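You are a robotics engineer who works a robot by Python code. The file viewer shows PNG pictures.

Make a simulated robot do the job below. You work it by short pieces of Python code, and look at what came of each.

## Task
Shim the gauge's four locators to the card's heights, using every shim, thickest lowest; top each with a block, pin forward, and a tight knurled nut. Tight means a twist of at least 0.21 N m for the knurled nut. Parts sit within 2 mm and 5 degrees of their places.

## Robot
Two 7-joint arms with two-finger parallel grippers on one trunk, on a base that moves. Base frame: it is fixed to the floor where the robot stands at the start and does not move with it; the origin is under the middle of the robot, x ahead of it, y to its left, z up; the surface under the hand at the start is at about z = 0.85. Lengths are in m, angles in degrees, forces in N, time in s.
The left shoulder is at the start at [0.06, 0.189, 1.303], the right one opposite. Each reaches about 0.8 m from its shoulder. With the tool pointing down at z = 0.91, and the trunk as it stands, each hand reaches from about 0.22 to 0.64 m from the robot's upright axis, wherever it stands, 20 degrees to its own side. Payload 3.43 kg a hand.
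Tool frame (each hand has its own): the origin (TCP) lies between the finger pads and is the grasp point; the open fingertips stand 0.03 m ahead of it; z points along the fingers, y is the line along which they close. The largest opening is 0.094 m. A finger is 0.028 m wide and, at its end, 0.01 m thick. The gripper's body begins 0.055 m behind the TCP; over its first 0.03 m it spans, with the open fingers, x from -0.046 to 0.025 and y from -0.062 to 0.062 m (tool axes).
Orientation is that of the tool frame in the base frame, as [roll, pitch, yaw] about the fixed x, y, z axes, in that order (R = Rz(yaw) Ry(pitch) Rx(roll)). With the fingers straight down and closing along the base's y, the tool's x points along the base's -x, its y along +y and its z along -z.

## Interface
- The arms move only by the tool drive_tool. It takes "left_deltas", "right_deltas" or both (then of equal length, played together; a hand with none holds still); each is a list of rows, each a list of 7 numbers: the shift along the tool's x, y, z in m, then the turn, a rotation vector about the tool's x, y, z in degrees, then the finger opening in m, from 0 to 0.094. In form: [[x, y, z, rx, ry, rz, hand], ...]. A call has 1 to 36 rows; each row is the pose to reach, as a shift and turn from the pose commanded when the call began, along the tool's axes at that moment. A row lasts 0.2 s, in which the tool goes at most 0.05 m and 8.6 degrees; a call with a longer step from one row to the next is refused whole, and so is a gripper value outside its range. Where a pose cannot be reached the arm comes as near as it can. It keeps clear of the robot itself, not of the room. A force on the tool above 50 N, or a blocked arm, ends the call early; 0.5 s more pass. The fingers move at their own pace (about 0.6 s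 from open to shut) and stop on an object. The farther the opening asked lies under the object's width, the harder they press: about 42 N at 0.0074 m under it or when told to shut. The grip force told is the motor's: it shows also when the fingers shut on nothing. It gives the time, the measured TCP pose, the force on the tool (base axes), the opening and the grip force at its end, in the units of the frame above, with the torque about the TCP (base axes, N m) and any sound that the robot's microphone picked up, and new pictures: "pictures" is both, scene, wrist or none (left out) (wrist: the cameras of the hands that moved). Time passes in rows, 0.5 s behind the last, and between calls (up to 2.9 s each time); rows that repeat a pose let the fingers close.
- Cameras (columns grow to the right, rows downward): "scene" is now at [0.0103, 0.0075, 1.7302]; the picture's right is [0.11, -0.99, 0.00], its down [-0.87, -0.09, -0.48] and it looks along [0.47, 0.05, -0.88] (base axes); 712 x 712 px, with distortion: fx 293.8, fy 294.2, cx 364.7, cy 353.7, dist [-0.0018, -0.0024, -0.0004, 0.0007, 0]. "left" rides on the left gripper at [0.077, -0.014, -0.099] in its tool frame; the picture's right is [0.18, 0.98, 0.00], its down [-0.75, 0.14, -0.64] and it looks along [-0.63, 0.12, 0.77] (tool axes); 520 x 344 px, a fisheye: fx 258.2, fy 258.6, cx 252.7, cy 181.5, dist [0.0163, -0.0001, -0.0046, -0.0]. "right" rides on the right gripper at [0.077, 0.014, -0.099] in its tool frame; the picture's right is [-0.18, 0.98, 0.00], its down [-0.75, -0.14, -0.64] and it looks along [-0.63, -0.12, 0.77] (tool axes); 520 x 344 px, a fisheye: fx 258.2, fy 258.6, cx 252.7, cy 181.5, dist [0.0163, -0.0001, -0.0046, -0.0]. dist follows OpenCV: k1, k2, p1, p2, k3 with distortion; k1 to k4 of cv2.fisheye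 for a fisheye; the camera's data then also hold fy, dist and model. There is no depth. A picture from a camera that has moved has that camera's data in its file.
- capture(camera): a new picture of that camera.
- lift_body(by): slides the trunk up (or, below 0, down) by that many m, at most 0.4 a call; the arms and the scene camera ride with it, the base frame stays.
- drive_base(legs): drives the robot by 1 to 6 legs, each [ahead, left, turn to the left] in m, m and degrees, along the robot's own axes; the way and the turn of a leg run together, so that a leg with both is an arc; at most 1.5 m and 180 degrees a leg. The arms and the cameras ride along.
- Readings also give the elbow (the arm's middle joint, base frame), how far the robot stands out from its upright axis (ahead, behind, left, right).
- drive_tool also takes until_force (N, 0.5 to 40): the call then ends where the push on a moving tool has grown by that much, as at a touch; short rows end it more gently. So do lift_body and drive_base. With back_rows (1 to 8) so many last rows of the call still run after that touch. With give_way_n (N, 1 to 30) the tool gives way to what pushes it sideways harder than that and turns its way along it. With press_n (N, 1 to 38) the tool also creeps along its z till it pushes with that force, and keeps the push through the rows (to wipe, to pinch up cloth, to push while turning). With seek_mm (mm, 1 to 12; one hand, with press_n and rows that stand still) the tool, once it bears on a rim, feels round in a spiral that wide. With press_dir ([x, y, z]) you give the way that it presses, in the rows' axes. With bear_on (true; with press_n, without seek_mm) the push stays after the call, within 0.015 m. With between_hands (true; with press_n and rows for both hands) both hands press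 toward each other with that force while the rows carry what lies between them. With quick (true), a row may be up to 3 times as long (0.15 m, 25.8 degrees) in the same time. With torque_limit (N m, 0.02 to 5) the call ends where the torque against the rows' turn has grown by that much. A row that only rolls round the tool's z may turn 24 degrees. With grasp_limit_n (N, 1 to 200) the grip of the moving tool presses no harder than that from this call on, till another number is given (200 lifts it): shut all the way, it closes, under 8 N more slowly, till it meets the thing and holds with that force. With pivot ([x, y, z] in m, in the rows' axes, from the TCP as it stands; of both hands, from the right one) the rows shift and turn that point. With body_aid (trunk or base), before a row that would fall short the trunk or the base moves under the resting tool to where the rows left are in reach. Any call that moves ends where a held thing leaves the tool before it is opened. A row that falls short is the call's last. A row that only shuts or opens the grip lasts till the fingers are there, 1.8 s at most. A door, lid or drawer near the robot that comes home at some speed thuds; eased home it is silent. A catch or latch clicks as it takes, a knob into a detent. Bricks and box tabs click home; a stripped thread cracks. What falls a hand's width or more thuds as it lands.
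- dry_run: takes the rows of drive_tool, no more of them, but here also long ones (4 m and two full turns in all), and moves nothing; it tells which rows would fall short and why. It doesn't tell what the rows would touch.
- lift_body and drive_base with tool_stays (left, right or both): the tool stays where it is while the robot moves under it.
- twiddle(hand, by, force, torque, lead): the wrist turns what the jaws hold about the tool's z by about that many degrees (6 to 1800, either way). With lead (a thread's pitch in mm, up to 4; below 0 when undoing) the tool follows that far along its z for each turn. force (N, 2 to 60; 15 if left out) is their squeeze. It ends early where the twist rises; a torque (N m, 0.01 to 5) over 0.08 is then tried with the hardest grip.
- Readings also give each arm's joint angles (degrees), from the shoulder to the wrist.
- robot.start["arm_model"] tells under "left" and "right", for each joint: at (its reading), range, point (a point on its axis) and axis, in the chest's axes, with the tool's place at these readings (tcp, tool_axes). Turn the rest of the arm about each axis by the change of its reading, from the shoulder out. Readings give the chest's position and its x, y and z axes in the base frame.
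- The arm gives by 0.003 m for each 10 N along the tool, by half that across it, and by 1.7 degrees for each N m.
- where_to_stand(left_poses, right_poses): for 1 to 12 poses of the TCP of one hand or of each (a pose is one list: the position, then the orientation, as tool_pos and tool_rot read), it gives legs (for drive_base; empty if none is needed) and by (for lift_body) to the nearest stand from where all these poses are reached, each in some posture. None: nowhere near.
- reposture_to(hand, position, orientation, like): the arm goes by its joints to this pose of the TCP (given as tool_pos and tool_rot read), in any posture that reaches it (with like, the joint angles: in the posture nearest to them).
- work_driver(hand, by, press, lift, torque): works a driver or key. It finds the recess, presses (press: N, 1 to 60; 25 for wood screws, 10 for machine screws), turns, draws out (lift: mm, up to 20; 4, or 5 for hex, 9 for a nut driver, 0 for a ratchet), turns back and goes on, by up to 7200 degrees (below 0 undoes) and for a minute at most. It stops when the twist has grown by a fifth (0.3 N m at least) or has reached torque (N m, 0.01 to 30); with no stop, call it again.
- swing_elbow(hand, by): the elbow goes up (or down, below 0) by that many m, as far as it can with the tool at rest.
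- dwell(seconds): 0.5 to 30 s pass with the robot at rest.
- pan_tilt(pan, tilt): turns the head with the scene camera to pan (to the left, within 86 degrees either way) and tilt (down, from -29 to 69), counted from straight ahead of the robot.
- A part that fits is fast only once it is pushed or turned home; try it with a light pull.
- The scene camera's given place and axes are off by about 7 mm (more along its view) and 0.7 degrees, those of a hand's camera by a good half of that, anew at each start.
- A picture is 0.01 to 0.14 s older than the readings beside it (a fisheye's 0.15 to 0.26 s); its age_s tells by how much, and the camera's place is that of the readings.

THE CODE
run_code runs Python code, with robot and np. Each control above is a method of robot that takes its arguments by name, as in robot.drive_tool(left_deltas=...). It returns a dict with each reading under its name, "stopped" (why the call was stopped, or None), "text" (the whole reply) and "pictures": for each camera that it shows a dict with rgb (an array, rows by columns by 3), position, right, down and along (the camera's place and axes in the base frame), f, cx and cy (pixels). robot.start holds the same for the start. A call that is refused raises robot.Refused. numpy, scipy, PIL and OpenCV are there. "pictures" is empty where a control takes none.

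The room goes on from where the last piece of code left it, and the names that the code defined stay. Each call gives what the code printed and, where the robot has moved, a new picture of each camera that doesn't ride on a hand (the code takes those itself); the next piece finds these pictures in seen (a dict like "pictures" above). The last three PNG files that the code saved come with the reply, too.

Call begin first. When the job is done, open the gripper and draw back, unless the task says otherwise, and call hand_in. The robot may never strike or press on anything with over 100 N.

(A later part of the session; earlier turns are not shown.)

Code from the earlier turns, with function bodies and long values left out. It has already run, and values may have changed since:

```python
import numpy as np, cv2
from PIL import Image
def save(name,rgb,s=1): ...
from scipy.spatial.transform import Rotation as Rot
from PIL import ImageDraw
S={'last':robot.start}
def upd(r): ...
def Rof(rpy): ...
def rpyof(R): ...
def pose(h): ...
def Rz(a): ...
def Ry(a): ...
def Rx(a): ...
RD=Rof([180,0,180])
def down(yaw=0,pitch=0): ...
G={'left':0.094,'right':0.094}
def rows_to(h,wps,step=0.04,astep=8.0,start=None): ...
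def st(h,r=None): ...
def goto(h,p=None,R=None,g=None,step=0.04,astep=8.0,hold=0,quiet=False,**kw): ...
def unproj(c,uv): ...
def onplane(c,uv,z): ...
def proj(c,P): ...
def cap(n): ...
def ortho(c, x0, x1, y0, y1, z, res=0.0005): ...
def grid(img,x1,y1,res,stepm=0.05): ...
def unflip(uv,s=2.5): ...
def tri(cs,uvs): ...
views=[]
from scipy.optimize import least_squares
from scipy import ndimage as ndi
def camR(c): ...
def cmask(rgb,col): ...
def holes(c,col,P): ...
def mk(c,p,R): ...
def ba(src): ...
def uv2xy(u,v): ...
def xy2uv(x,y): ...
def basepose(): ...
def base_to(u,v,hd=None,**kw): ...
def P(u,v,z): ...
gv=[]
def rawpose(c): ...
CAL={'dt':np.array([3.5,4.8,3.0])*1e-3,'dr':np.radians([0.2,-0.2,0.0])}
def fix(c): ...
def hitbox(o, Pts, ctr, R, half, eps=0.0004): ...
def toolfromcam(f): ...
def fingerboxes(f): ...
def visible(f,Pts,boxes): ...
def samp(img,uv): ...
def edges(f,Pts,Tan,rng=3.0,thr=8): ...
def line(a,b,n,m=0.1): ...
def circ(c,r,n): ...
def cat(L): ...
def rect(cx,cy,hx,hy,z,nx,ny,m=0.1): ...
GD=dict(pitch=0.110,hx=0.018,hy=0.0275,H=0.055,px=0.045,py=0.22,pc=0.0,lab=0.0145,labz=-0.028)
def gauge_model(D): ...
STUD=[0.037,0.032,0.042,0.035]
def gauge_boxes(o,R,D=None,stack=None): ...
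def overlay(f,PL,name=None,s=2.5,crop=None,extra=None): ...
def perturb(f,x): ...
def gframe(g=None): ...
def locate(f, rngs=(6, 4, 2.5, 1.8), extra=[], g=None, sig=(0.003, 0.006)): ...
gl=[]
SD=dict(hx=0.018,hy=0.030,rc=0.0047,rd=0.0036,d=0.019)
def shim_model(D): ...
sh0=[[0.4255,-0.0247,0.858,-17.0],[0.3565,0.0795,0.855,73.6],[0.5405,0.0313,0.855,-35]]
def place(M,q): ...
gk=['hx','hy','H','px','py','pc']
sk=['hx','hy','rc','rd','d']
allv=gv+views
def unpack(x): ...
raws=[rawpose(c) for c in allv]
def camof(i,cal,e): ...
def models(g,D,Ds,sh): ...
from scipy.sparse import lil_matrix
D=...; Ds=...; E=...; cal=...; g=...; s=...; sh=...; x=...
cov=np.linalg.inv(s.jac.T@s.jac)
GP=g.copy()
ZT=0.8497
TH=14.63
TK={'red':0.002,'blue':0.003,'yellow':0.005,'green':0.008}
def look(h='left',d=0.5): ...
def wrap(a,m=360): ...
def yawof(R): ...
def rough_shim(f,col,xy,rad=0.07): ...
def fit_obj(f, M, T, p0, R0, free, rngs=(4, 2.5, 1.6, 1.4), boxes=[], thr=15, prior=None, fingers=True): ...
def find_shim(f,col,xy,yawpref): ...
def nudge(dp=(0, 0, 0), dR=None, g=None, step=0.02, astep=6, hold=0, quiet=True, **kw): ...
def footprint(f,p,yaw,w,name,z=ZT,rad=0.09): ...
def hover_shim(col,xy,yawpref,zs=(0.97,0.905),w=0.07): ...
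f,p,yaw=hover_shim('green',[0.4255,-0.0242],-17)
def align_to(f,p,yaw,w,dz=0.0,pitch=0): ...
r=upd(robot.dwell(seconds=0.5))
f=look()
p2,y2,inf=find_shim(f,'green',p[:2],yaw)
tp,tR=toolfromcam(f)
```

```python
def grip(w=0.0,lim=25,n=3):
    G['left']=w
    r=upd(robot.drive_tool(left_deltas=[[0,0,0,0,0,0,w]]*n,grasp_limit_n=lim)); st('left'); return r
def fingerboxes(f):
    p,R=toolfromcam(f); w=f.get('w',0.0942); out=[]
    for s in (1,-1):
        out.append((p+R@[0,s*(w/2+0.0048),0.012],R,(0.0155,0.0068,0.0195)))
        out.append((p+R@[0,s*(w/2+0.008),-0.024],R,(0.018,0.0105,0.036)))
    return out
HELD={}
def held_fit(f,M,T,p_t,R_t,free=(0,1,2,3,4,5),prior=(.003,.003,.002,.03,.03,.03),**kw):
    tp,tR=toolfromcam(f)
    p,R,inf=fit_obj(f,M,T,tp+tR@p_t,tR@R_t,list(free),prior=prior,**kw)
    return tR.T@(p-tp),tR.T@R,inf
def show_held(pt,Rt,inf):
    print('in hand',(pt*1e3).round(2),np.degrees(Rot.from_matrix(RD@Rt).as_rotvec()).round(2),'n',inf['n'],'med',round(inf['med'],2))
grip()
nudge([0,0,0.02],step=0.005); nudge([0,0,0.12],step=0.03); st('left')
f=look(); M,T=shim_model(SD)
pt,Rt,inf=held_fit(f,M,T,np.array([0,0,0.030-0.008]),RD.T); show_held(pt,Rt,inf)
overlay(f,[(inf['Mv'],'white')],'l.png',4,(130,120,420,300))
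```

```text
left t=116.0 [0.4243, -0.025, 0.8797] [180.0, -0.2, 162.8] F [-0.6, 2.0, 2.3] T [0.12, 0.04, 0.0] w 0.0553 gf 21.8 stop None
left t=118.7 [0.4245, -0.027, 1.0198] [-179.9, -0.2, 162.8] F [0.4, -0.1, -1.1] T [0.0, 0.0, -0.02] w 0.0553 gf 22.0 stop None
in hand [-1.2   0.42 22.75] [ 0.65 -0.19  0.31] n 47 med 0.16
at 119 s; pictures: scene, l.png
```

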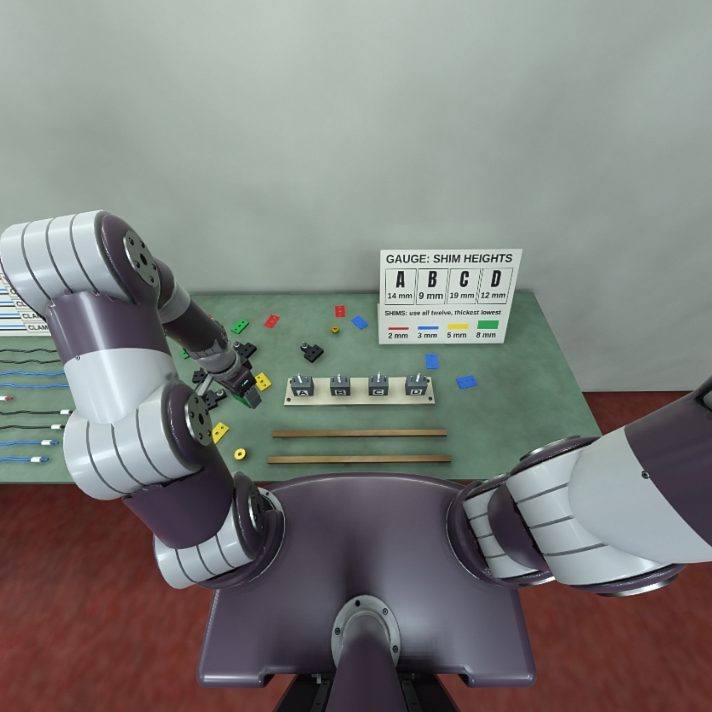

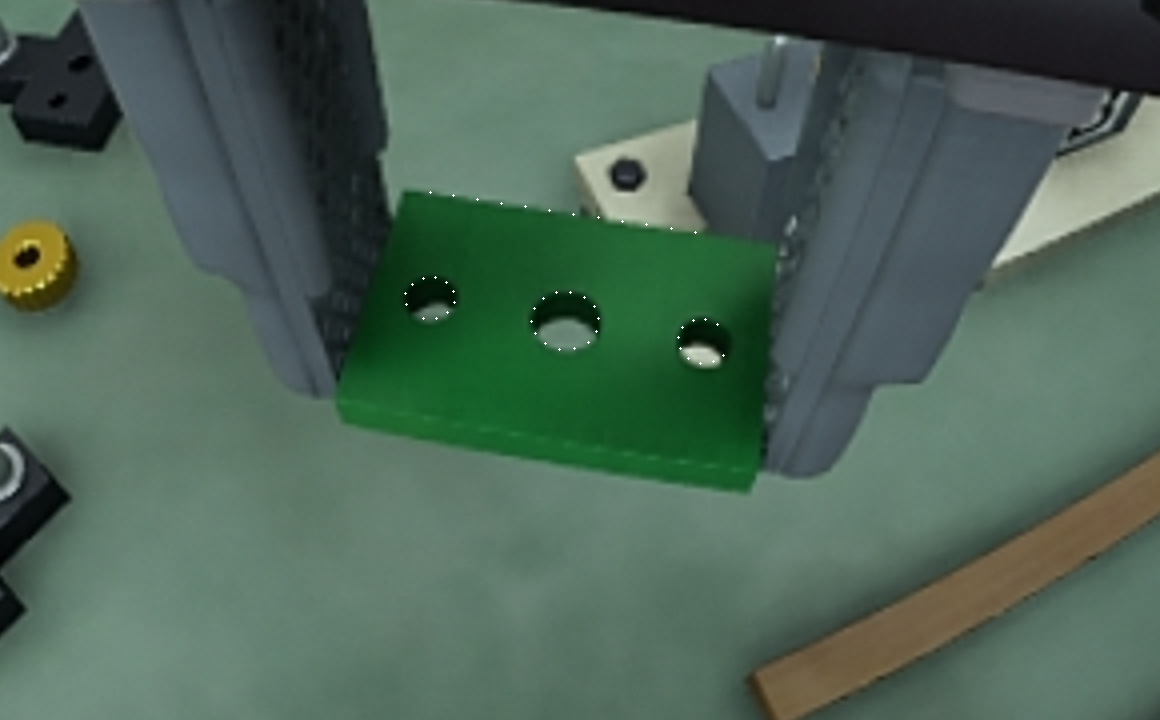

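```python
def fingerboxes(f):
    p,R=toolfromcam(f); w=f.get('w',0.0942); out=[]
    for s in (1,-1):
        out.append((p+R@[0,s*(w/2+0.0065),0.012],R,(0.0155,0.0058,0.0195)))
        out.append((p+R@[0,s*(w/2+0.0095),-0.024],R,(0.018,0.0095,0.036)))
    return out
def held_shim_model(t):
    M,T=shim_model(SD); return cat([(M,T),line((-SD['hx'],-SD['hy'],-t),(-SD['hx'],SD['hy'],-t),14,0.06)])
def measure_held_shim(f,col,p0=None):
    t=TK[col]; M,T=held_shim_model(t)
    if t<0.006: # the front top edge is faint and too near the bottom one
        k=~((np.abs(M[:,0]+SD['hx'])<1e-6)&(M[:,2]==0)); M,T=M[k],T[k]
    p0=np.array([0,0,0.0304-t]) if p0 is None else p0
    pt,Rt,inf=held_fit(f,M,T,p0,RD.T,prior=(.003,.003,.0004,.004,.02,.01),rngs=(4,2.5,1.6,1.3),thr=10); show_held(pt,Rt,inf)
    HELD.update(p=pt,R=Rt,t=t,boxes=[((0,0,-t/2),(0.0200,0.030,t/2+0.001))],inf=inf,col=col); return inf
LOC='ABCD'; STACK={k:[] for k in LOC}
def height(k): return sum(TK.get(c,0) for c in STACK[k])
def locpos(k,z=0.0): o,R=gframe(); return o+R@[0,(1.5-LOC.index(k))*GD['pitch'],z]
EXTRA={k:[] for k in LOC}
def scene_boxes(f):
    o,R=gframe(); B=[]
    for k in LOC:
        h=height(k)
        if h>0: B.append((locpos(k,h/2+0.0002),R,(0.020,0.030,h/2+0.0012)))
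        for c_,h_ in EXTRA[k]: B.append((locpos(k)+R@np.array(c_),R,h_))
    if HELD:
        tp,tR=toolfromcam(f); p=tp+tR@HELD['p']; Rr=tR@HELD['R']
        for c_,h_ in HELD['boxes']: B.append((p+Rr@np.array(c_),Rr,h_))
    return B
def state(k,f=None,pr=True):
    f=f or look(); fc,inf=locate(f,extra=scene_boxes(f),rngs=(5,3,2,1.6),sig=(0.0012,0.0015)); o,R=gframe()
    tp,tR=toolfromcam(fc)
    if HELD: p=tp+tR@HELD['p']; Rr=tR@HELD['R']; pb=p-Rr@[0,0,HELD['t']]
    else: pb=tp+tR@[0,0,0.03]; Rr=tR@RD.T
    e=R.T@(pb-locpos(k)); rv=np.degrees(Rot.from_matrix(R.T@Rr).as_rotvec())
    if pr: print(k,'off mm',(e*1e3).round(2),'rot',rv.round(2),'n',inf['n'],'med',inf['med'].round(2),'corr',(inf['x'][:3]*1e3).round(1),np.degrees(inf['x'][3:]).round(2))
    return dict(e=e,rv=rv,f=fc,inf=inf,pb=pb,Rr=Rr,tp=tp,tR=tR)
def servo(k,z,tol=0.0003,n=6,off=(0,0)):
    o,R=gframe(); tgt=np.array([off[0],off[1],z])
    for i in range(n):
        s=state(k); d=tgt-s['e']
        if np.abs(d[:2]).max()<tol and abs(d[2])<0.0015 and np.abs(s['rv']).max()<0.6: s['ok']=True; return s
        rv=s['rv'].copy(); rv[np.abs(rv)<0.25]=0
        dR=R@Rot.from_rotvec(np.radians(-rv)).as_matrix()@R.T
        dp=R@d-(dR-np.eye(3))@(s['pb']-s['tp'])
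        nudge(dp,dR,step=0.01,hold=1)
    s=state(k); s['ok']=False; return s
def over(k,z):
    o,R=gframe(); Rt=R@HELD['R'].T; pb=HELD['p']-HELD['R']@[0,0,HELD['t']]
    return locpos(k,z)-Rt@pb,Rt
inf=measure_held_shim(f,'green')
p_,R_=over('A',STUD[0]+0.025); goto('left',p_,R_,quiet=True)
s=servo('A',STUD[0]+0.003)
overlay(s['f'],[(s['inf']['Mv'],'red'),(place(circ((0,0,STUD[0]),0.004,12)[0],np.r_[locpos('A'),0]),'cyan')],'l.png',3.5,(80,130,500,344))
```

```text
in hand [-1.34  0.32 22.78] [ 0.03  0.38 -0.13] n 77 med 0.14
A off mm [-1.02  0.5  61.77] rot [-0.16 -0.14 -0.09] n 201 med 0.17 corr [0.2 0.6 0.4] [ 0.02  0.02 -0.1 ]
A off mm [ 0.28  0.33 41.12] rot [-0.16 -0.21 -0.04] n 172 med 0.14 corr [ 0.5 -0.  -0.3] [-0.01 -0.13 -0.03]
A off mm [ 0.25 -0.09 39.94] rot [-0.18 -0.2  -0.04] n 172 med 0.13 corr [-0.4  0.3 -0.5] [ 0.01 -0.04 -0.06]
at 124 s; pictures: scene, l.png
```

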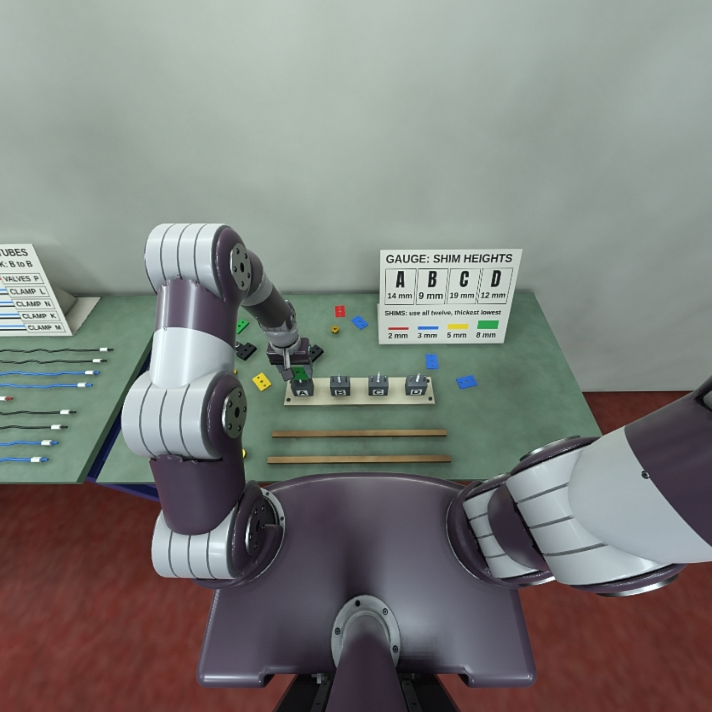

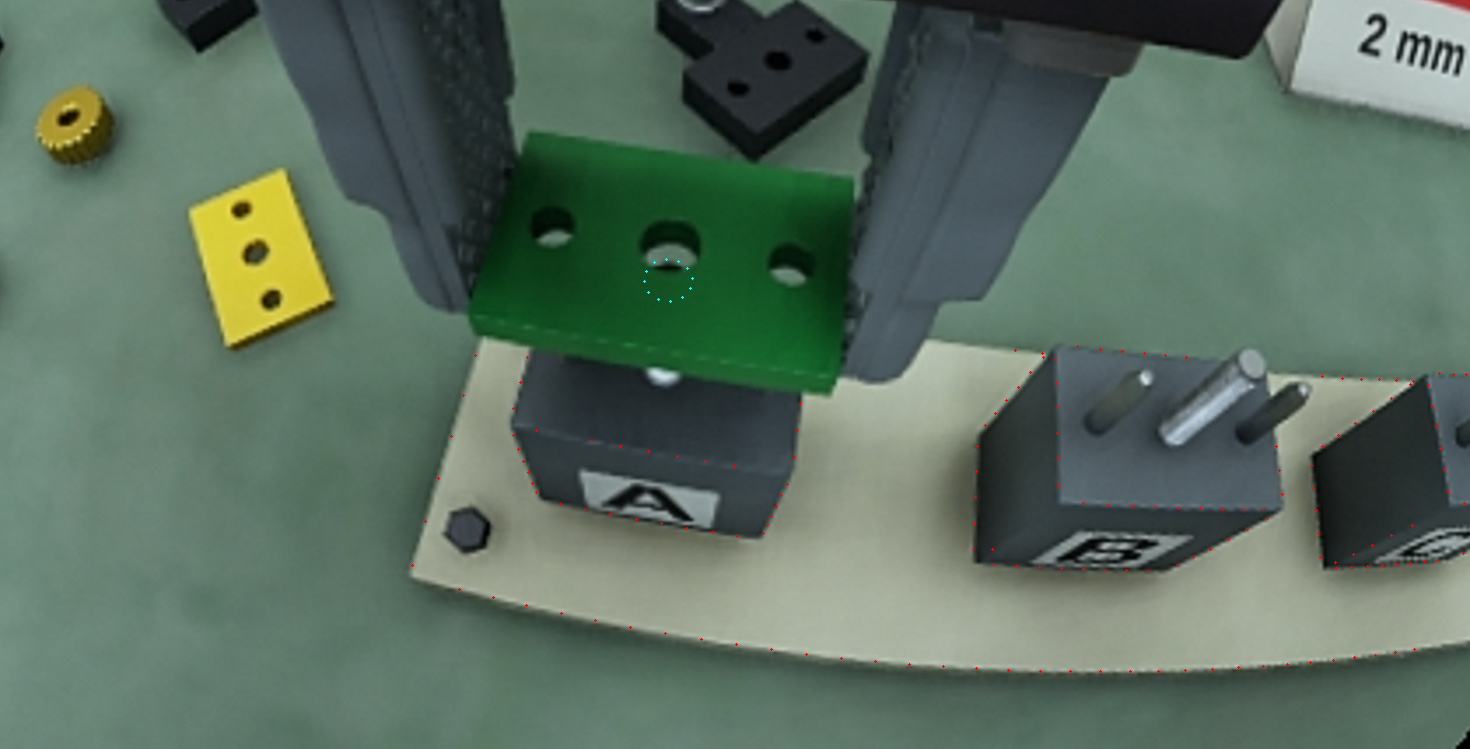

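```python
def lower(k,s,z,F=5,step=0.002,corr=True):
    o,R=gframe(); d=np.array([0,0,z])-s['e']
    if not corr: d[:2]=0
    r=nudge(R@d,step=step,until_force=F); st('left'); return state(k),r
s,r=lower('A',s,0.027)
if not r['stopped']: s,r=lower('A',s,0.014)
if not r['stopped']: s,r=lower('A',s,-0.003)
overlay(s['f'],[(s['inf']['Mv'],'red')],'l.png',3.5,(80,130,500,344))
```

```text
left t=125.6 [0.5362, -0.1114, 0.978] [-179.8, 0.5, -165.2] F [-0.8, -0.7, -1.0] T [0.0, 0.01, 0.03] w 0.0553 gf 22.0 stop None
A off mm [-0.35  0.21 27.46] rot [-0.17 -0.32 -0.04] n 164 med 0.16 corr [-0.8  0.4 -0.2] [ 0.04 -0.17 -0.05]
left t=128.6 [0.5348, -0.1125, 0.9652] [-179.8, 0.5, -165.2] F [-0.6, 0.1, -1.2] T [0.01, 0.0, 0.01] w 0.0553 gf 22.7 stop None
A off mm [-0.23  0.23 14.39] rot [-0.17 -0.36 -0.01] n 151 med 0.15 corr [ 0.1  0.4 -0.4] [ 0.06 -0.19  0.  ]
left t=131.7 [0.5362, -0.113, 0.95] [-179.9, 0.5, -165.2] F [0.4, 1.2, 0.0] T [0.02, -0.04, -0.01] w 0.0553 gf 22.6 stop stopped in row 9 (left hand): the force on the tool changed by as much as was asked; the commanded pose now lies on the row's line, as far along as the tool got
left t=131.7 [0.5362, -0.113, 0.95] [-179.9, 0.5, -165.2] F [0.4, 1.2, 0.0] T [0.02, -0.04, -0.01] w 0.0553 gf 22.6 stop stopped in row 9 (left hand): the force on the tool changed by as much as was asked; the commanded pose now lies on the row's line, as far along as the tool got
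A off mm [-0.18 -0.17 -0.02] rot [-0.12 -0.16 -0.03] n 130 med 0.13 corr [0.  0.5 0.4] [ 0.04 -0.02 -0.04]
at 132 s; pictures: scene, l.png
```

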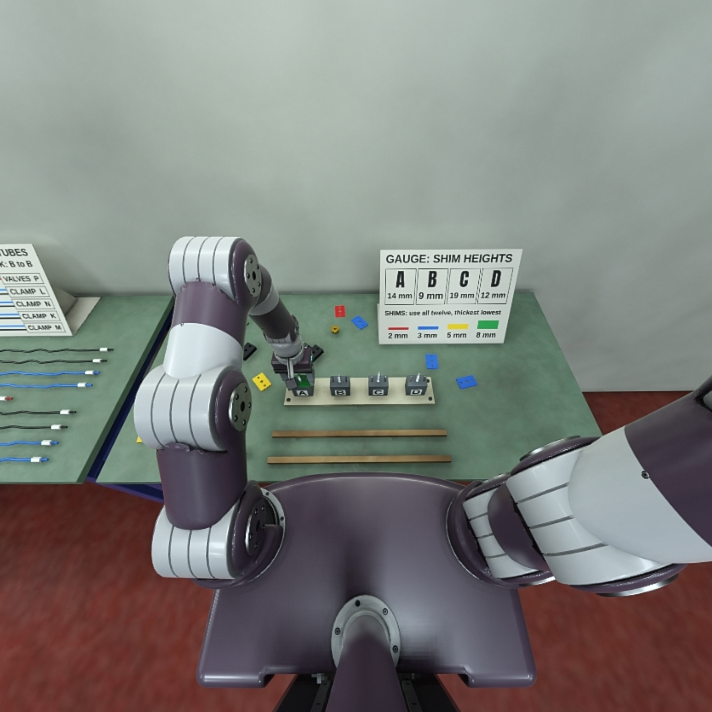

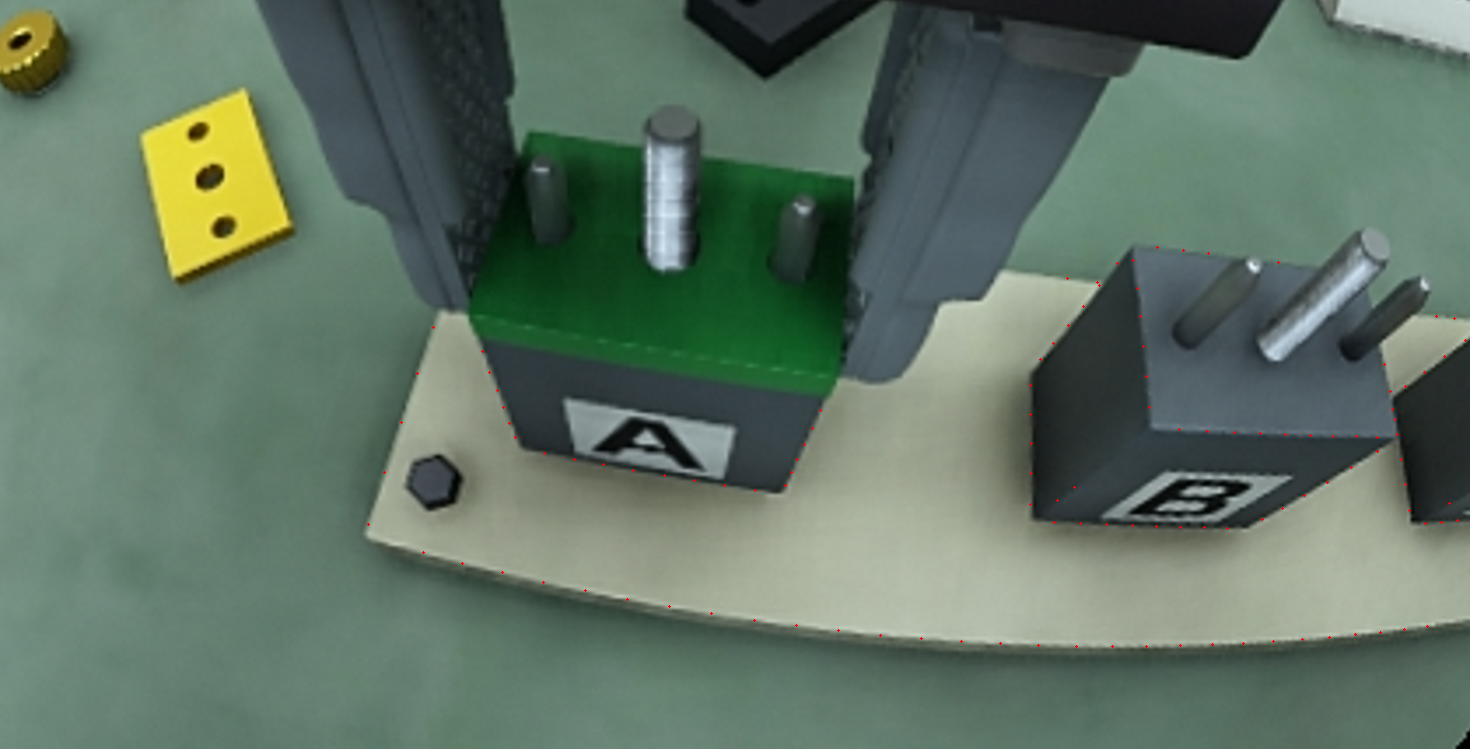

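```python
ZS=1.03
def release(k,w=0.068):
    G['left']=w
    upd(robot.drive_tool(left_deltas=[[0,0,0,0,0,0,w]]*2))
    STACK[k].append(HELD['col']); HELD.clear()
    p,_=pose('left'); nudge([0,0,0.02],step=0.005,until_force=8); nudge([0,0,ZS-pose('left')[0][2]],step=0.025); st('left')
def travel(xy,R,z=ZS):
    p,_=pose('left')
    if p[2]<z-0.01: nudge([0,0,z-p[2]],step=0.03)
    r=goto('left',np.r_[xy[:2],z],R,quiet=True)
    if 'out of reach' in r['text']: print([l for l in r['text'].split('\n') if 'out of reach' in l]); raise RuntimeError('reach')
def touch_grip(f,p,yaw,w=0.068,lim=25):
    align_to(f,p,yaw,w,dz=0.886-toolfromcam(f)[0][2])
    r=nudge([0,0,-0.011],step=0.001,until_force=2.5)
    z=pose('left')[0][2]
    if not r['stopped'] or abs(z-0.8797)>0.0016: raise RuntimeError('touch at %.4f'%z)
    r=grip(lim=lim)
    if abs(r['left_gripper_width']-0.055)>0.0025: raise RuntimeError('bad grip')
def pick_shim(col,f,p,yaw):
    touch_grip(f,p,yaw)
    nudge([0,0,0.015],step=0.004); nudge([0,0,ZS-pose('left')[0][2]],step=0.03); st('left')
    f=look(); inf=measure_held_shim(f,col); overlay(f,[(inf['Mv'],'white')],'h.png',3,(130,120,420,300))
    if inf['n']<45 or inf['med']>0.35: raise RuntimeError('held fit poor')
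def place_part(k,rel=True):
    i=LOC.index(k); h=height(k)
    p_,R_=over(k,STUD[i]+0.02); travel(p_,R_); goto('left',p_,R_,quiet=True)
    if HELD['col'] in TK: 
        f=look(); inf=measure_held_shim(f,HELD['col'],HELD['p'])
    s=servo(k,STUD[i]+0.003)
    if not s['ok']: raise RuntimeError('servo')
    for z in (0.027,max(0.016,h+0.002),h-0.003):
        s,r=lower(k,s,z)
        if r['stopped']: break
    overlay(s['f'],[(s['inf']['Mv'],'red')],'l.png',3,(80,110,500,344))
    if not r['stopped'] or abs(s['e'][2]-h)>0.001: raise RuntimeError('not seated: %.4f vs %.4f'%(s['e'][2],h))
    if rel: release(k)
    return s
release('A')
travel([0.5394,0.0315],down(-34))
f,p,yaw=hover_shim('yellow',[0.5394,0.0315],-34)
```

```text
left t=135.4 [0.5354, -0.1119, 1.0304] [-179.9, 0.5, -165.2] F [-0.1, -0.1, 0.0] T [0.0, 0.02, 0.04] w 0.0686 gf 0.0 stop None
yellow at [0.5389 0.0318 0.8553] -34.37 n 82 med 0.07 rel [  -2.2    0.8 -114.6] -0.32
yellow at [0.5384 0.0318 0.8552] -34.35 n 82 med 0.09 rel [  0.9  -1.6 -49.2] -0.26
at 140 s; pictures: scene, fp.png, l.png
```

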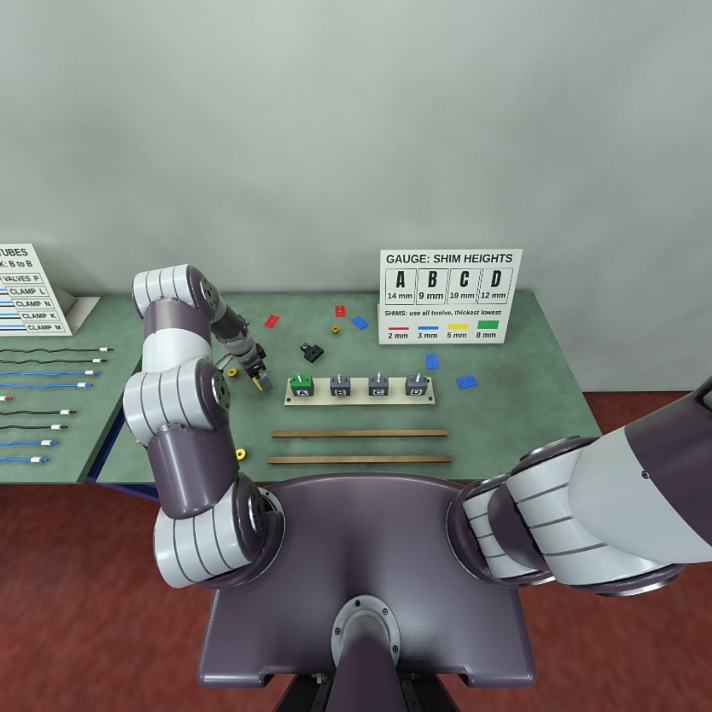

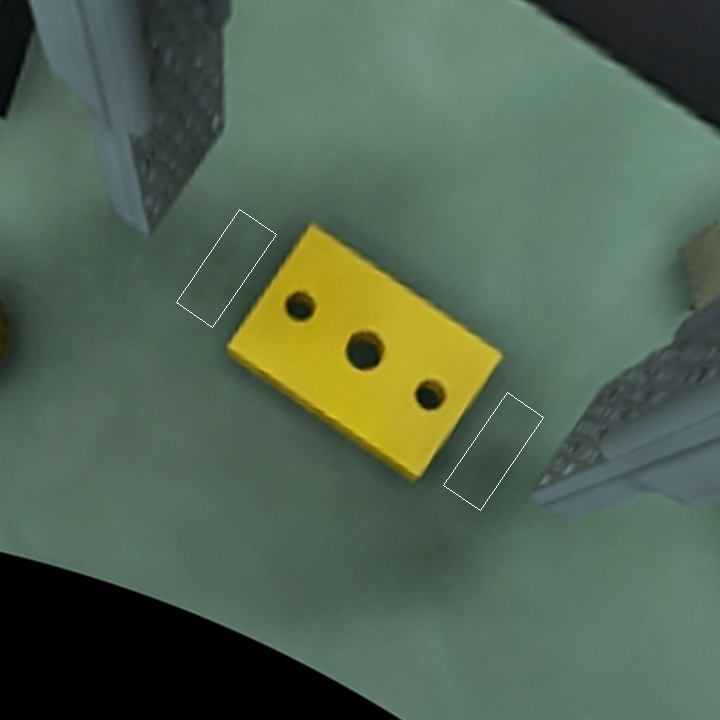

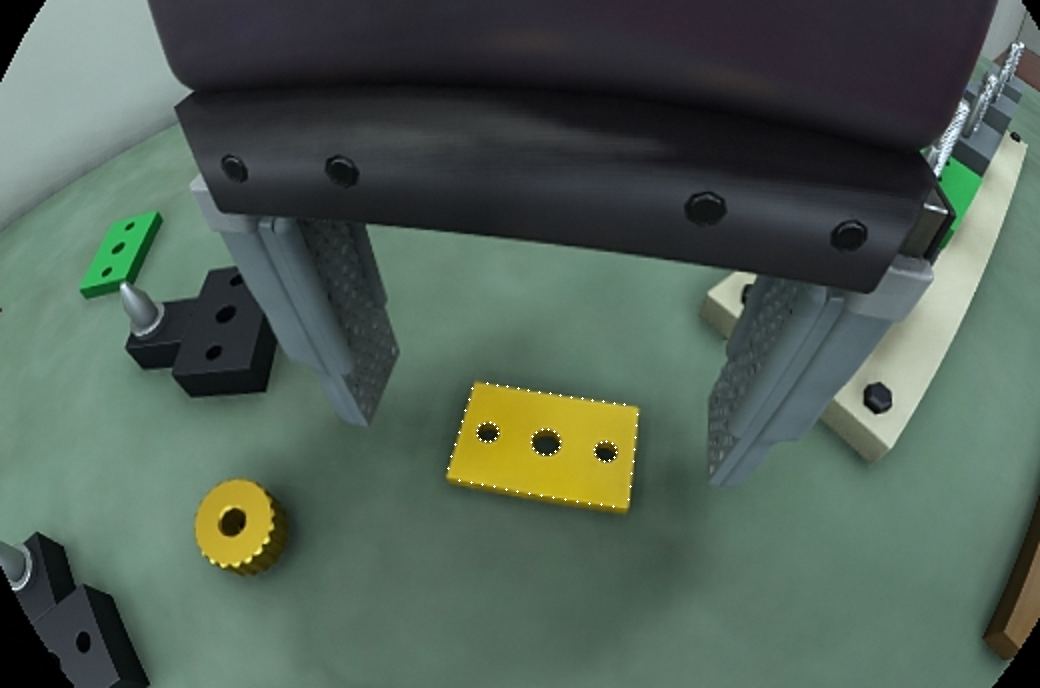

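```python
pick_shim('yellow',f,p,yaw)
s=place_part('B')
```

```text
left t=143.6 [0.5396, 0.0315, 0.8791] [-179.9, -0.3, 145.4] F [0.0, 0.6, -0.1] T [-0.04, -0.01, -0.01] w 0.0676 gf 0.0 stop stopped in row 10 (left hand): the force on the tool changed by as much as was asked; the commanded pose now lies on the row's line, as far along as the tool got
left t=144.9 [0.5394, 0.0318, 0.8792] [-180.0, -0.1, 145.5] F [0.5, 0.5, -0.3] T [0.03, -0.01, -0.02] w 0.0553 gf 22.4 stop None
left t=147.5 [0.5397, 0.0307, 1.03] [-180.0, -0.2, 145.4] F [0.5, 0.6, 0.1] T [-0.01, 0.02, -0.01] w 0.0553 gf 21.9 stop None
in hand [-0.93  0.34 26.25] [-0.08  0.03 -0.17] n 82 med 0.12
in hand [-1.    0.39 26.33] [-0.03 -0.23 -0.23] n 79 med 0.12
B off mm [ 0.25  1.28 51.32] rot [ 0.25 -0.59  0.26] n 222 med 0.13 corr [ 0.1 -0.2  0.1] [-0.   -0.01 -0.11]
B off mm [-0.29  0.67 35.24] rot [ 0.29 -0.1  -0.25] n 205 med 0.16 corr [ 0.4 -0.1 -0.2] [ 0.05 -0.02 -0.07]
B off mm [-0.41 -0.16 35.31] rot [-0.14 -0.03 -0.23] n 206 med 0.15 corr [-0.5  0.9  0. ] [-0.05 -0.03 -0.04]
B off mm [-0.45 -0.14 35.28] rot [-0.15 -0.03 -0.24] n 209 med 0.15 corr [-0.5  0.9 -0. ] [-0.06 -0.04 -0.04]
B off mm [ 4.500e-01 -3.000e-02  3.433e+01] rot [-0.13 -0.01 -0.23] n 203 med 0.16 corr [-0.7  0.2  0.2] [-0.05 -0.03 -0.02]
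B off mm [-0.59  0.19 35.31] rot [-0.15 -0.02 -0.24] n 209 med 0.15 corr [1.1 0.5 0.2] [-0.05 -0.04 -0.05]
B off mm [ 0.29 -0.62 35.37] rot [-0.15 -0.01 -0.23] n 209 med 0.16 corr [0.5 0.2 0.3] [-0.05 -0.02 -0.09]
Traceback (most recent call last):
  File "code24", line 3, in <module>
    s=place_part('B')
  File "code23", line 31, in place_part
    if not s['ok']: raise RuntimeError('servo')
                    ^^^^^^^^^^^^^^^^^^^^^^^^^^^
RuntimeError: servo
at 158 s; pictures: scene, h.png
```

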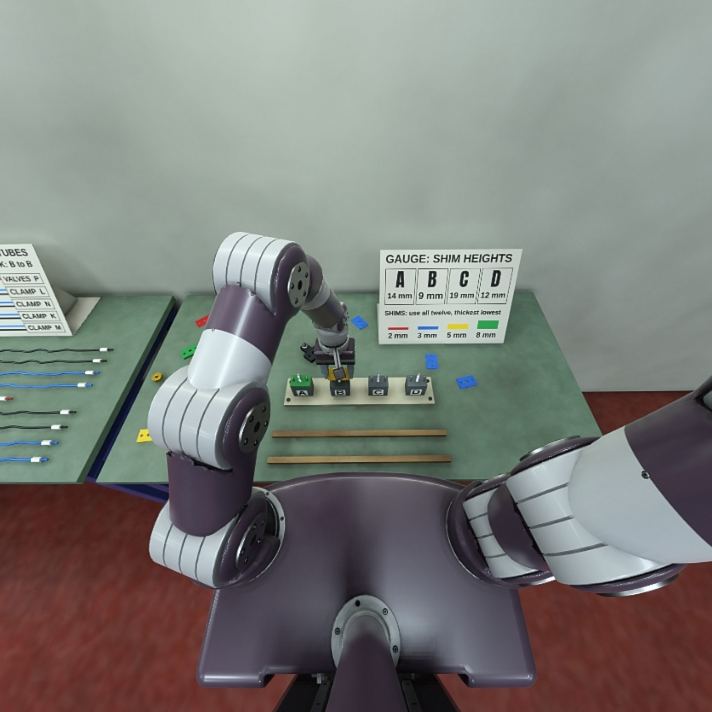

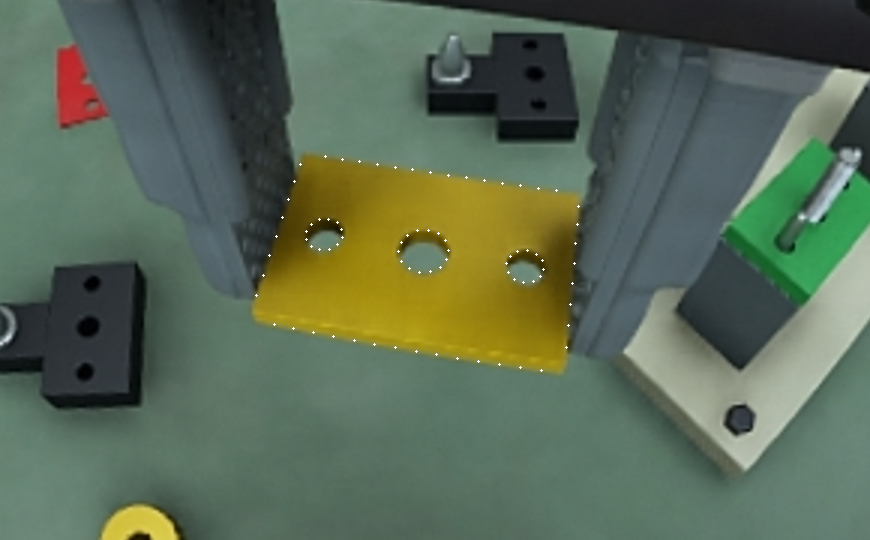

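```python
np.set_printoptions(suppress=True)
def servo(k,z,tol=0.0005,n=8,off=(0,0)):
    o,R=gframe(); tgt=np.array([off[0],off[1],z])
    for i in range(n):
        s=state(k); d=tgt-s['e']
        if np.linalg.norm(d[:2])<tol+0.00004*i and abs(d[2])<0.002 and np.abs(s['rv']).max()<0.6: s['ok']=True; return s
        rv=s['rv'].copy(); rv[np.abs(rv)<0.3]=0
        if np.linalg.norm(d)<0.0015: d=d*0.7
        dR=R@Rot.from_rotvec(np.radians(-rv)).as_matrix()@R.T
        dp=R@d-(dR-np.eye(3))@(s['pb']-s['tp'])
        nudge(dp,dR,step=0.01,hold=1)
    s=state(k); s['ok']=False; return s
def lower(k,s,z,F=5,step=0.002,corr=0.6):
    o,R=gframe(); d=np.array([0,0,z])-s['e']; d[:2]*=corr
    r=nudge(R@d,step=step,until_force=F)
    if not r['stopped']: st('left')
    return state(k),r
def seat(k,rel=True):
    i=LOC.index(k); h=height(k)
    s=servo(k,STUD[i]+0.003)
    if not s['ok']: raise RuntimeError('servo')
    zs=[z for z in (0.027,0.017) if z>h+0.002]+[h-0.003]
    for z in zs:
        s,r=lower(k,s,z)
        if r['stopped']: break
    overlay(s['f'],[(s['inf']['Mv'],'red')],'l.png',3,(80,110,500,344))
    if not r['stopped'] or abs(s['e'][2]-h)>0.001: raise RuntimeError('not seated: %.4f vs %.4f'%(s['e'][2],h))
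    if rel: release(k)
    return s
def place_part(k,rel=True):
    i=LOC.index(k)
    p_,R_=over(k,STUD[i]+0.02); travel(p_,R_,max(ZS,p_[2])); goto('left',p_,R_,quiet=True)
    if HELD['col'] in TK: 
        f=look(); inf=measure_held_shim(f,HELD['col'],HELD['p'])
    return seat(k,rel)
def st(h,r=None):
    r=r or S['last']
    print(h,'t=%.1f'%r['time_s'],r[h+'_tool_pos'],r[h+'_tool_rot'],'F',r[h+'_ft_force'],'T',r[h+'_torque'],'w',r[h+'_gripper_width'],'gf',r[h+'_grasp_force'],'stop',(r['stopped'] or '')[:90],[l for l in r['text'].split('\n') if 'sound' in l or 'heard' in l or 'out of reach' in l])
s=seat('B')
```

```text
B off mm [ 0.1  -0.52 34.5 ] rot [-0.14 -0.03 -0.23] n 205 med 0.14 corr [ 0.2 -0.2  1. ] [-0.08 -0.02 -0.06]
B off mm [ 0.09 -0.33 35.4 ] rot [-0.13 -0.03 -0.23] n 207 med 0.13 corr [-0.8  1.   0.4] [-0.08 -0.02 -0.07]
left t=161.0 [0.5653, -0.2188, 0.977] [180.0, -0.2, -165.3] F [-0.5, 0.8, -1.0] T [-0.02, 0.01, -0.02] w 0.0553 gf 22.0 stop  []
B off mm [ 1.06  0.08 26.69] rot [-0.15 -0.01 -0.24] n 200 med 0.15 corr [-0.1  0.4  0.4] [-0.06 -0.04 -0.11]
left t=163.0 [0.5647, -0.2187, 0.9696] [180.0, -0.2, -165.3] F [0.2, 0.6, -1.0] T [0.01, 0.0, 0.01] w 0.0553 gf 22.0 stop  []
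B off mm [ 0.37 -0.08 17.69] rot [-0.17 -0.08 -0.23] n 194 med 0.14 corr [-0.2  0.4 -0.3] [-0.04 -0.07 -0.1 ]
left t=166.5 [0.5639, -0.2163, 0.9497] [180.0, -0.2, -165.3] F [0.5, 0.7, 0.4] T [0.01, 0.02, 0.01] w 0.0553 gf 22.0 stop stopped in row 11 (left hand): the force on the tool changed by as much as was asked; the  []
B off mm [ 0.04  0.67 -0.63] rot [-0.12 -0.02 -0.22] n 165 med 0.12 corr [ 0.4 -0.2  0.1] [-0.03  0.02 -0.07]
left t=170.5 [0.5615, -0.2184, 1.03] [180.0, -0.2, -165.3] F [-0.6, -0.5, 0.0] T [0.03, -0.01, 0.01] w 0.0681 gf 0.0 stop  []
at 170 s; pictures: scene, l.png
```

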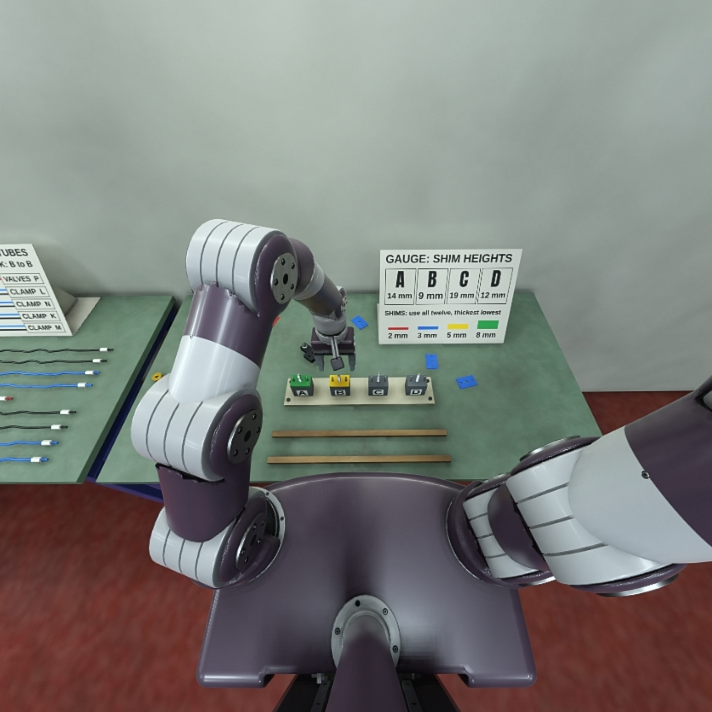

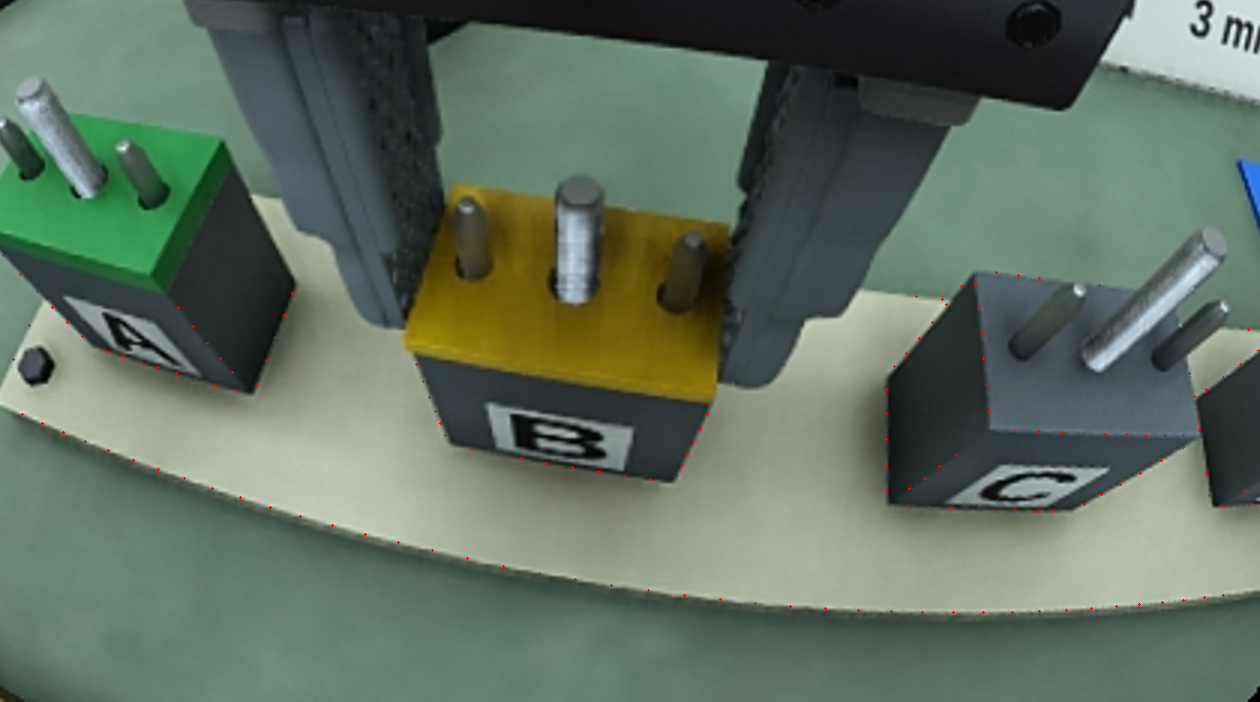

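```python
travel([0.45,0.0],down(30))
travel([0.3568,0.0795],down(73.5))
f,p,yaw=hover_shim('yellow',[0.3568,0.0795],73.5)
```

```text
yellow at [0.3564 0.0806 0.8546] 73.48 n 82 med 0.08 rel [  -1.4    0.5 -114.1] -0.21
yellow at [0.3563 0.0786 0.855 ] 73.53 n 82 med 0.09 rel [ -2.    0.9 -49.5] -0.15
at 178 s; pictures: scene, fp.png, l.png
```

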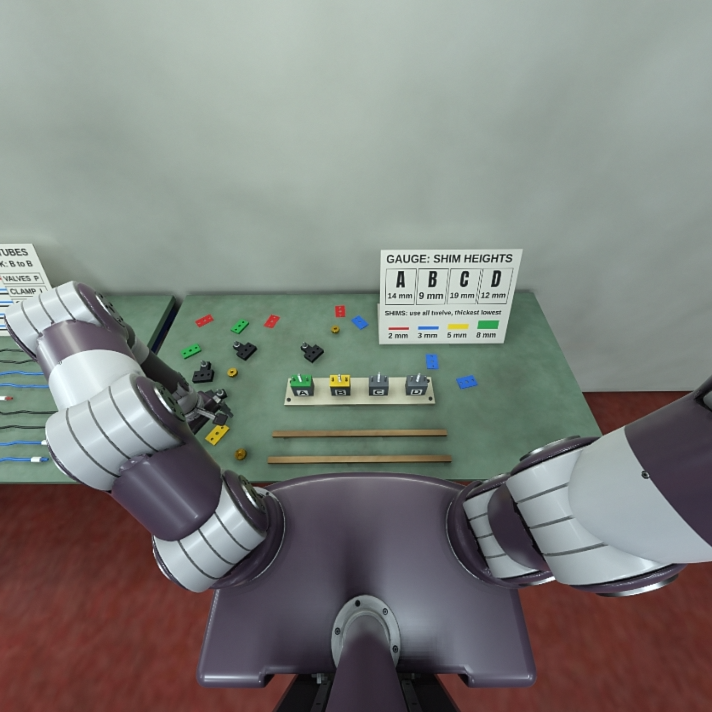

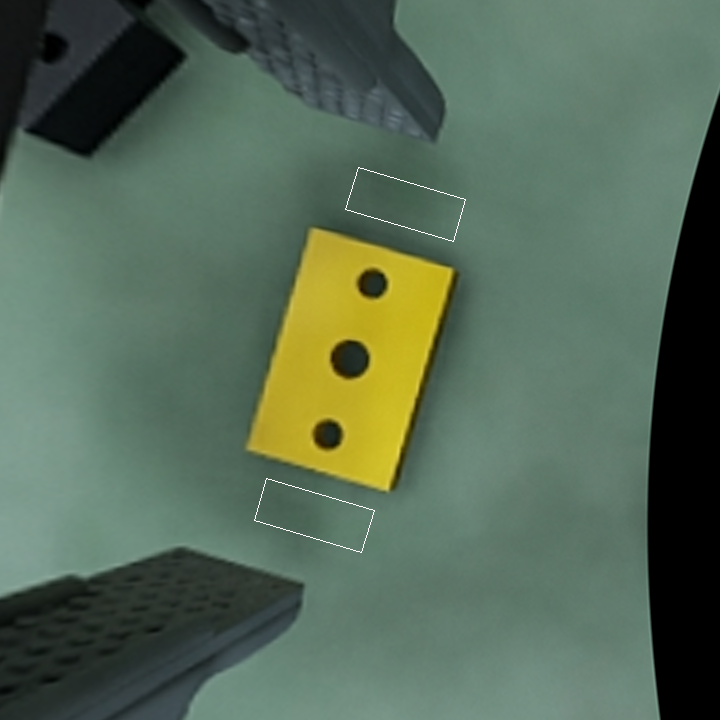

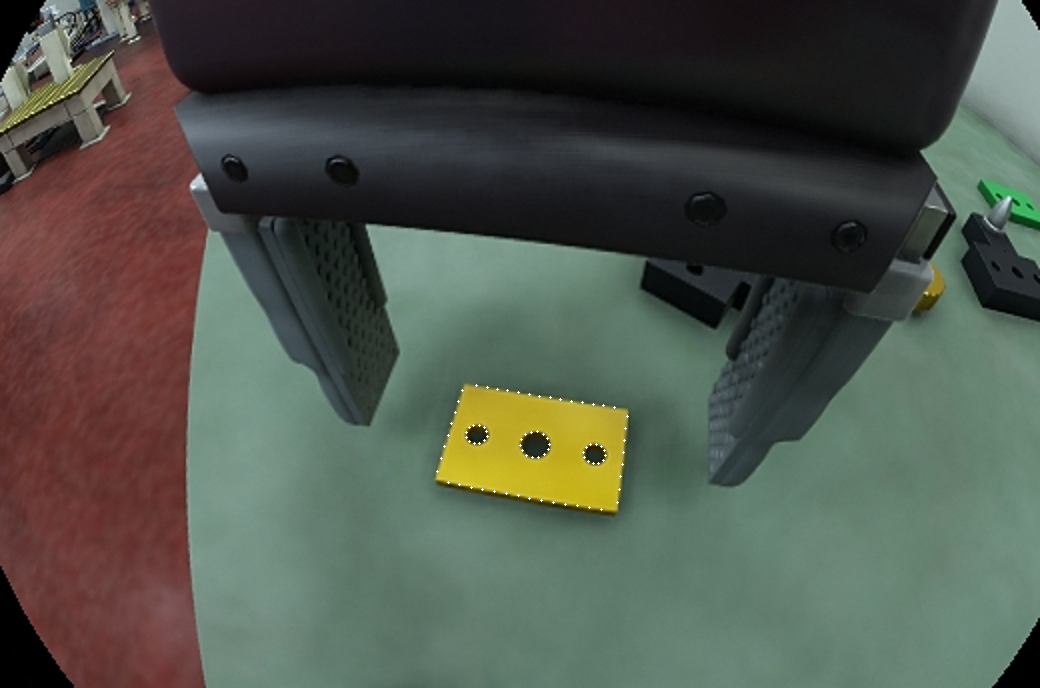

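```python
pick_shim('yellow',f,p,yaw)
travel([0.50,-0.05],down(30))
s=place_part('D')
Image.open('l.png').save('seat.png')
travel([0.50,-0.05],down(20))
travel([0.30,0.262],down(20))
f,p,yaw=hover_shim('yellow',[0.30,0.262],20)
```

```text
left t=180.8 [0.3533, 0.0802, 0.8812] [179.9, 0.0, -106.6] F [-0.9, 0.1, 1.7] T [-0.04, -0.09, 0.01] w 0.0683 gf 0.0 stop stopped in row 9 (left hand): the force on the tool changed by as much as was asked; the c []
left t=182.2 [0.3516, 0.0781, 0.8807] [179.9, -0.2, -106.6] F [0.7, -0.6, -0.7] T [-0.01, -0.03, -0.03] w 0.0552 gf 25.3 stop  []
left t=184.8 [0.3489, 0.0769, 1.0315] [179.9, -0.1, -106.6] F [0.3, 0.2, -0.4] T [0.02, 0.0, 0.0] w 0.0552 gf 24.9 stop  []
in hand [-2.4   0.38 25.97] [ 0.    0.32 -0.21] n 82 med 0.12
in hand [-2.25  0.4  26.01] [ 0.04 -0.47 -0.26] n 80 med 0.13
D off mm [-0.28 -0.64 53.73] rot [ 0.16 -0.8  -0.17] n 200 med 0.12 corr [-0.4  0.2 -0.3] [ 0.    0.01 -0.03]
D off mm [ 0.57  0.56 38.31] rot [ 0.21 -0.31 -0.22] n 195 med 0.13 corr [-0.2  0.6 -0.4] [ 0.03 -0.   -0.01]
D off mm [ 0.39  0.52 38.2 ] rot [ 0.27  0.22 -0.21] n 196 med 0.11 corr [-1.6  1.1 -0.6] [ 0.02 -0.08 -0.01]
D off mm [ 0.34  0.52 39.  ] rot [ 0.29  0.24 -0.21] n 197 med 0.13 corr [ 0.1 -0.4 -0.3] [ 0.04 -0.05 -0.05]
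D off mm [ 0.35  0.52 38.99] rot [ 0.29  0.24 -0.21] n 198 med 0.13 corr [ 0.2 -0.4 -0.3] [ 0.04 -0.05 -0.04]
left t=198.2 [0.6187, -0.4315, 0.9773] [179.8, -0.7, -165.3] F [-0.3, 0.5, -1.3] T [0.0, -0.01, 0.01] w 0.0552 gf 25.1 stop  []
D off mm [-0.47 -0.47 26.43] rot [ 0.26  0.13 -0.23] n 186 med 0.14 corr [-0.5 -0.2 -0.1] [ 0.05 -0.16 -0.07]
left t=200.2 [0.6181, -0.4306, 0.9676] [179.8, -0.8, -165.3] F [0.9, 0.2, -0.2] T [0.01, 0.0, 0.0] w 0.0552 gf 24.8 stop  []
D off mm [-0.09  0.6  16.8 ] rot [ 0.25  0.19 -0.23] n 178 med 0.13 corr [ 0.4 -0.2 -0.1] [ 0.03 -0.14 -0.06]
left t=203.1 [0.6195, -0.4319, 0.9504] [179.8, -0.6, -165.3] F [0.5, 0.4, 2.0] T [-0.01, -0.07, 0.01] w 0.0552 gf 25.1 stop  []
D off mm [ 0.06 -0.3  -0.9 ] rot [ 0.12  0.13 -0.2 ] n 156 med 0.13 corr [-0.6  0.3 -0.7] [-0.05  0.01 -0.06]
Traceback (most recent call last):
  File "code27", line 4, in <module>
    s=place_part('D')
  File "code25", line 36, in place_part
    return seat(k,rel)
  File "code25", line 28, in seat
    if not r['stopped'] or abs(s['e'][2]-h)>0.001: raise RuntimeError('not seated: %.4f vs %.4f'%(s['e'][2],h))
                                                   ^^^^^^^^^^^^^^^^^^^^^^^^^^^^^^^^^^^^^^^^^^^^^^^^^^^^^^^^^^^^
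RuntimeError: not seated: -0.0009 vs 0.0000
at 204 s; pictures: scene, h.png, l.png
```

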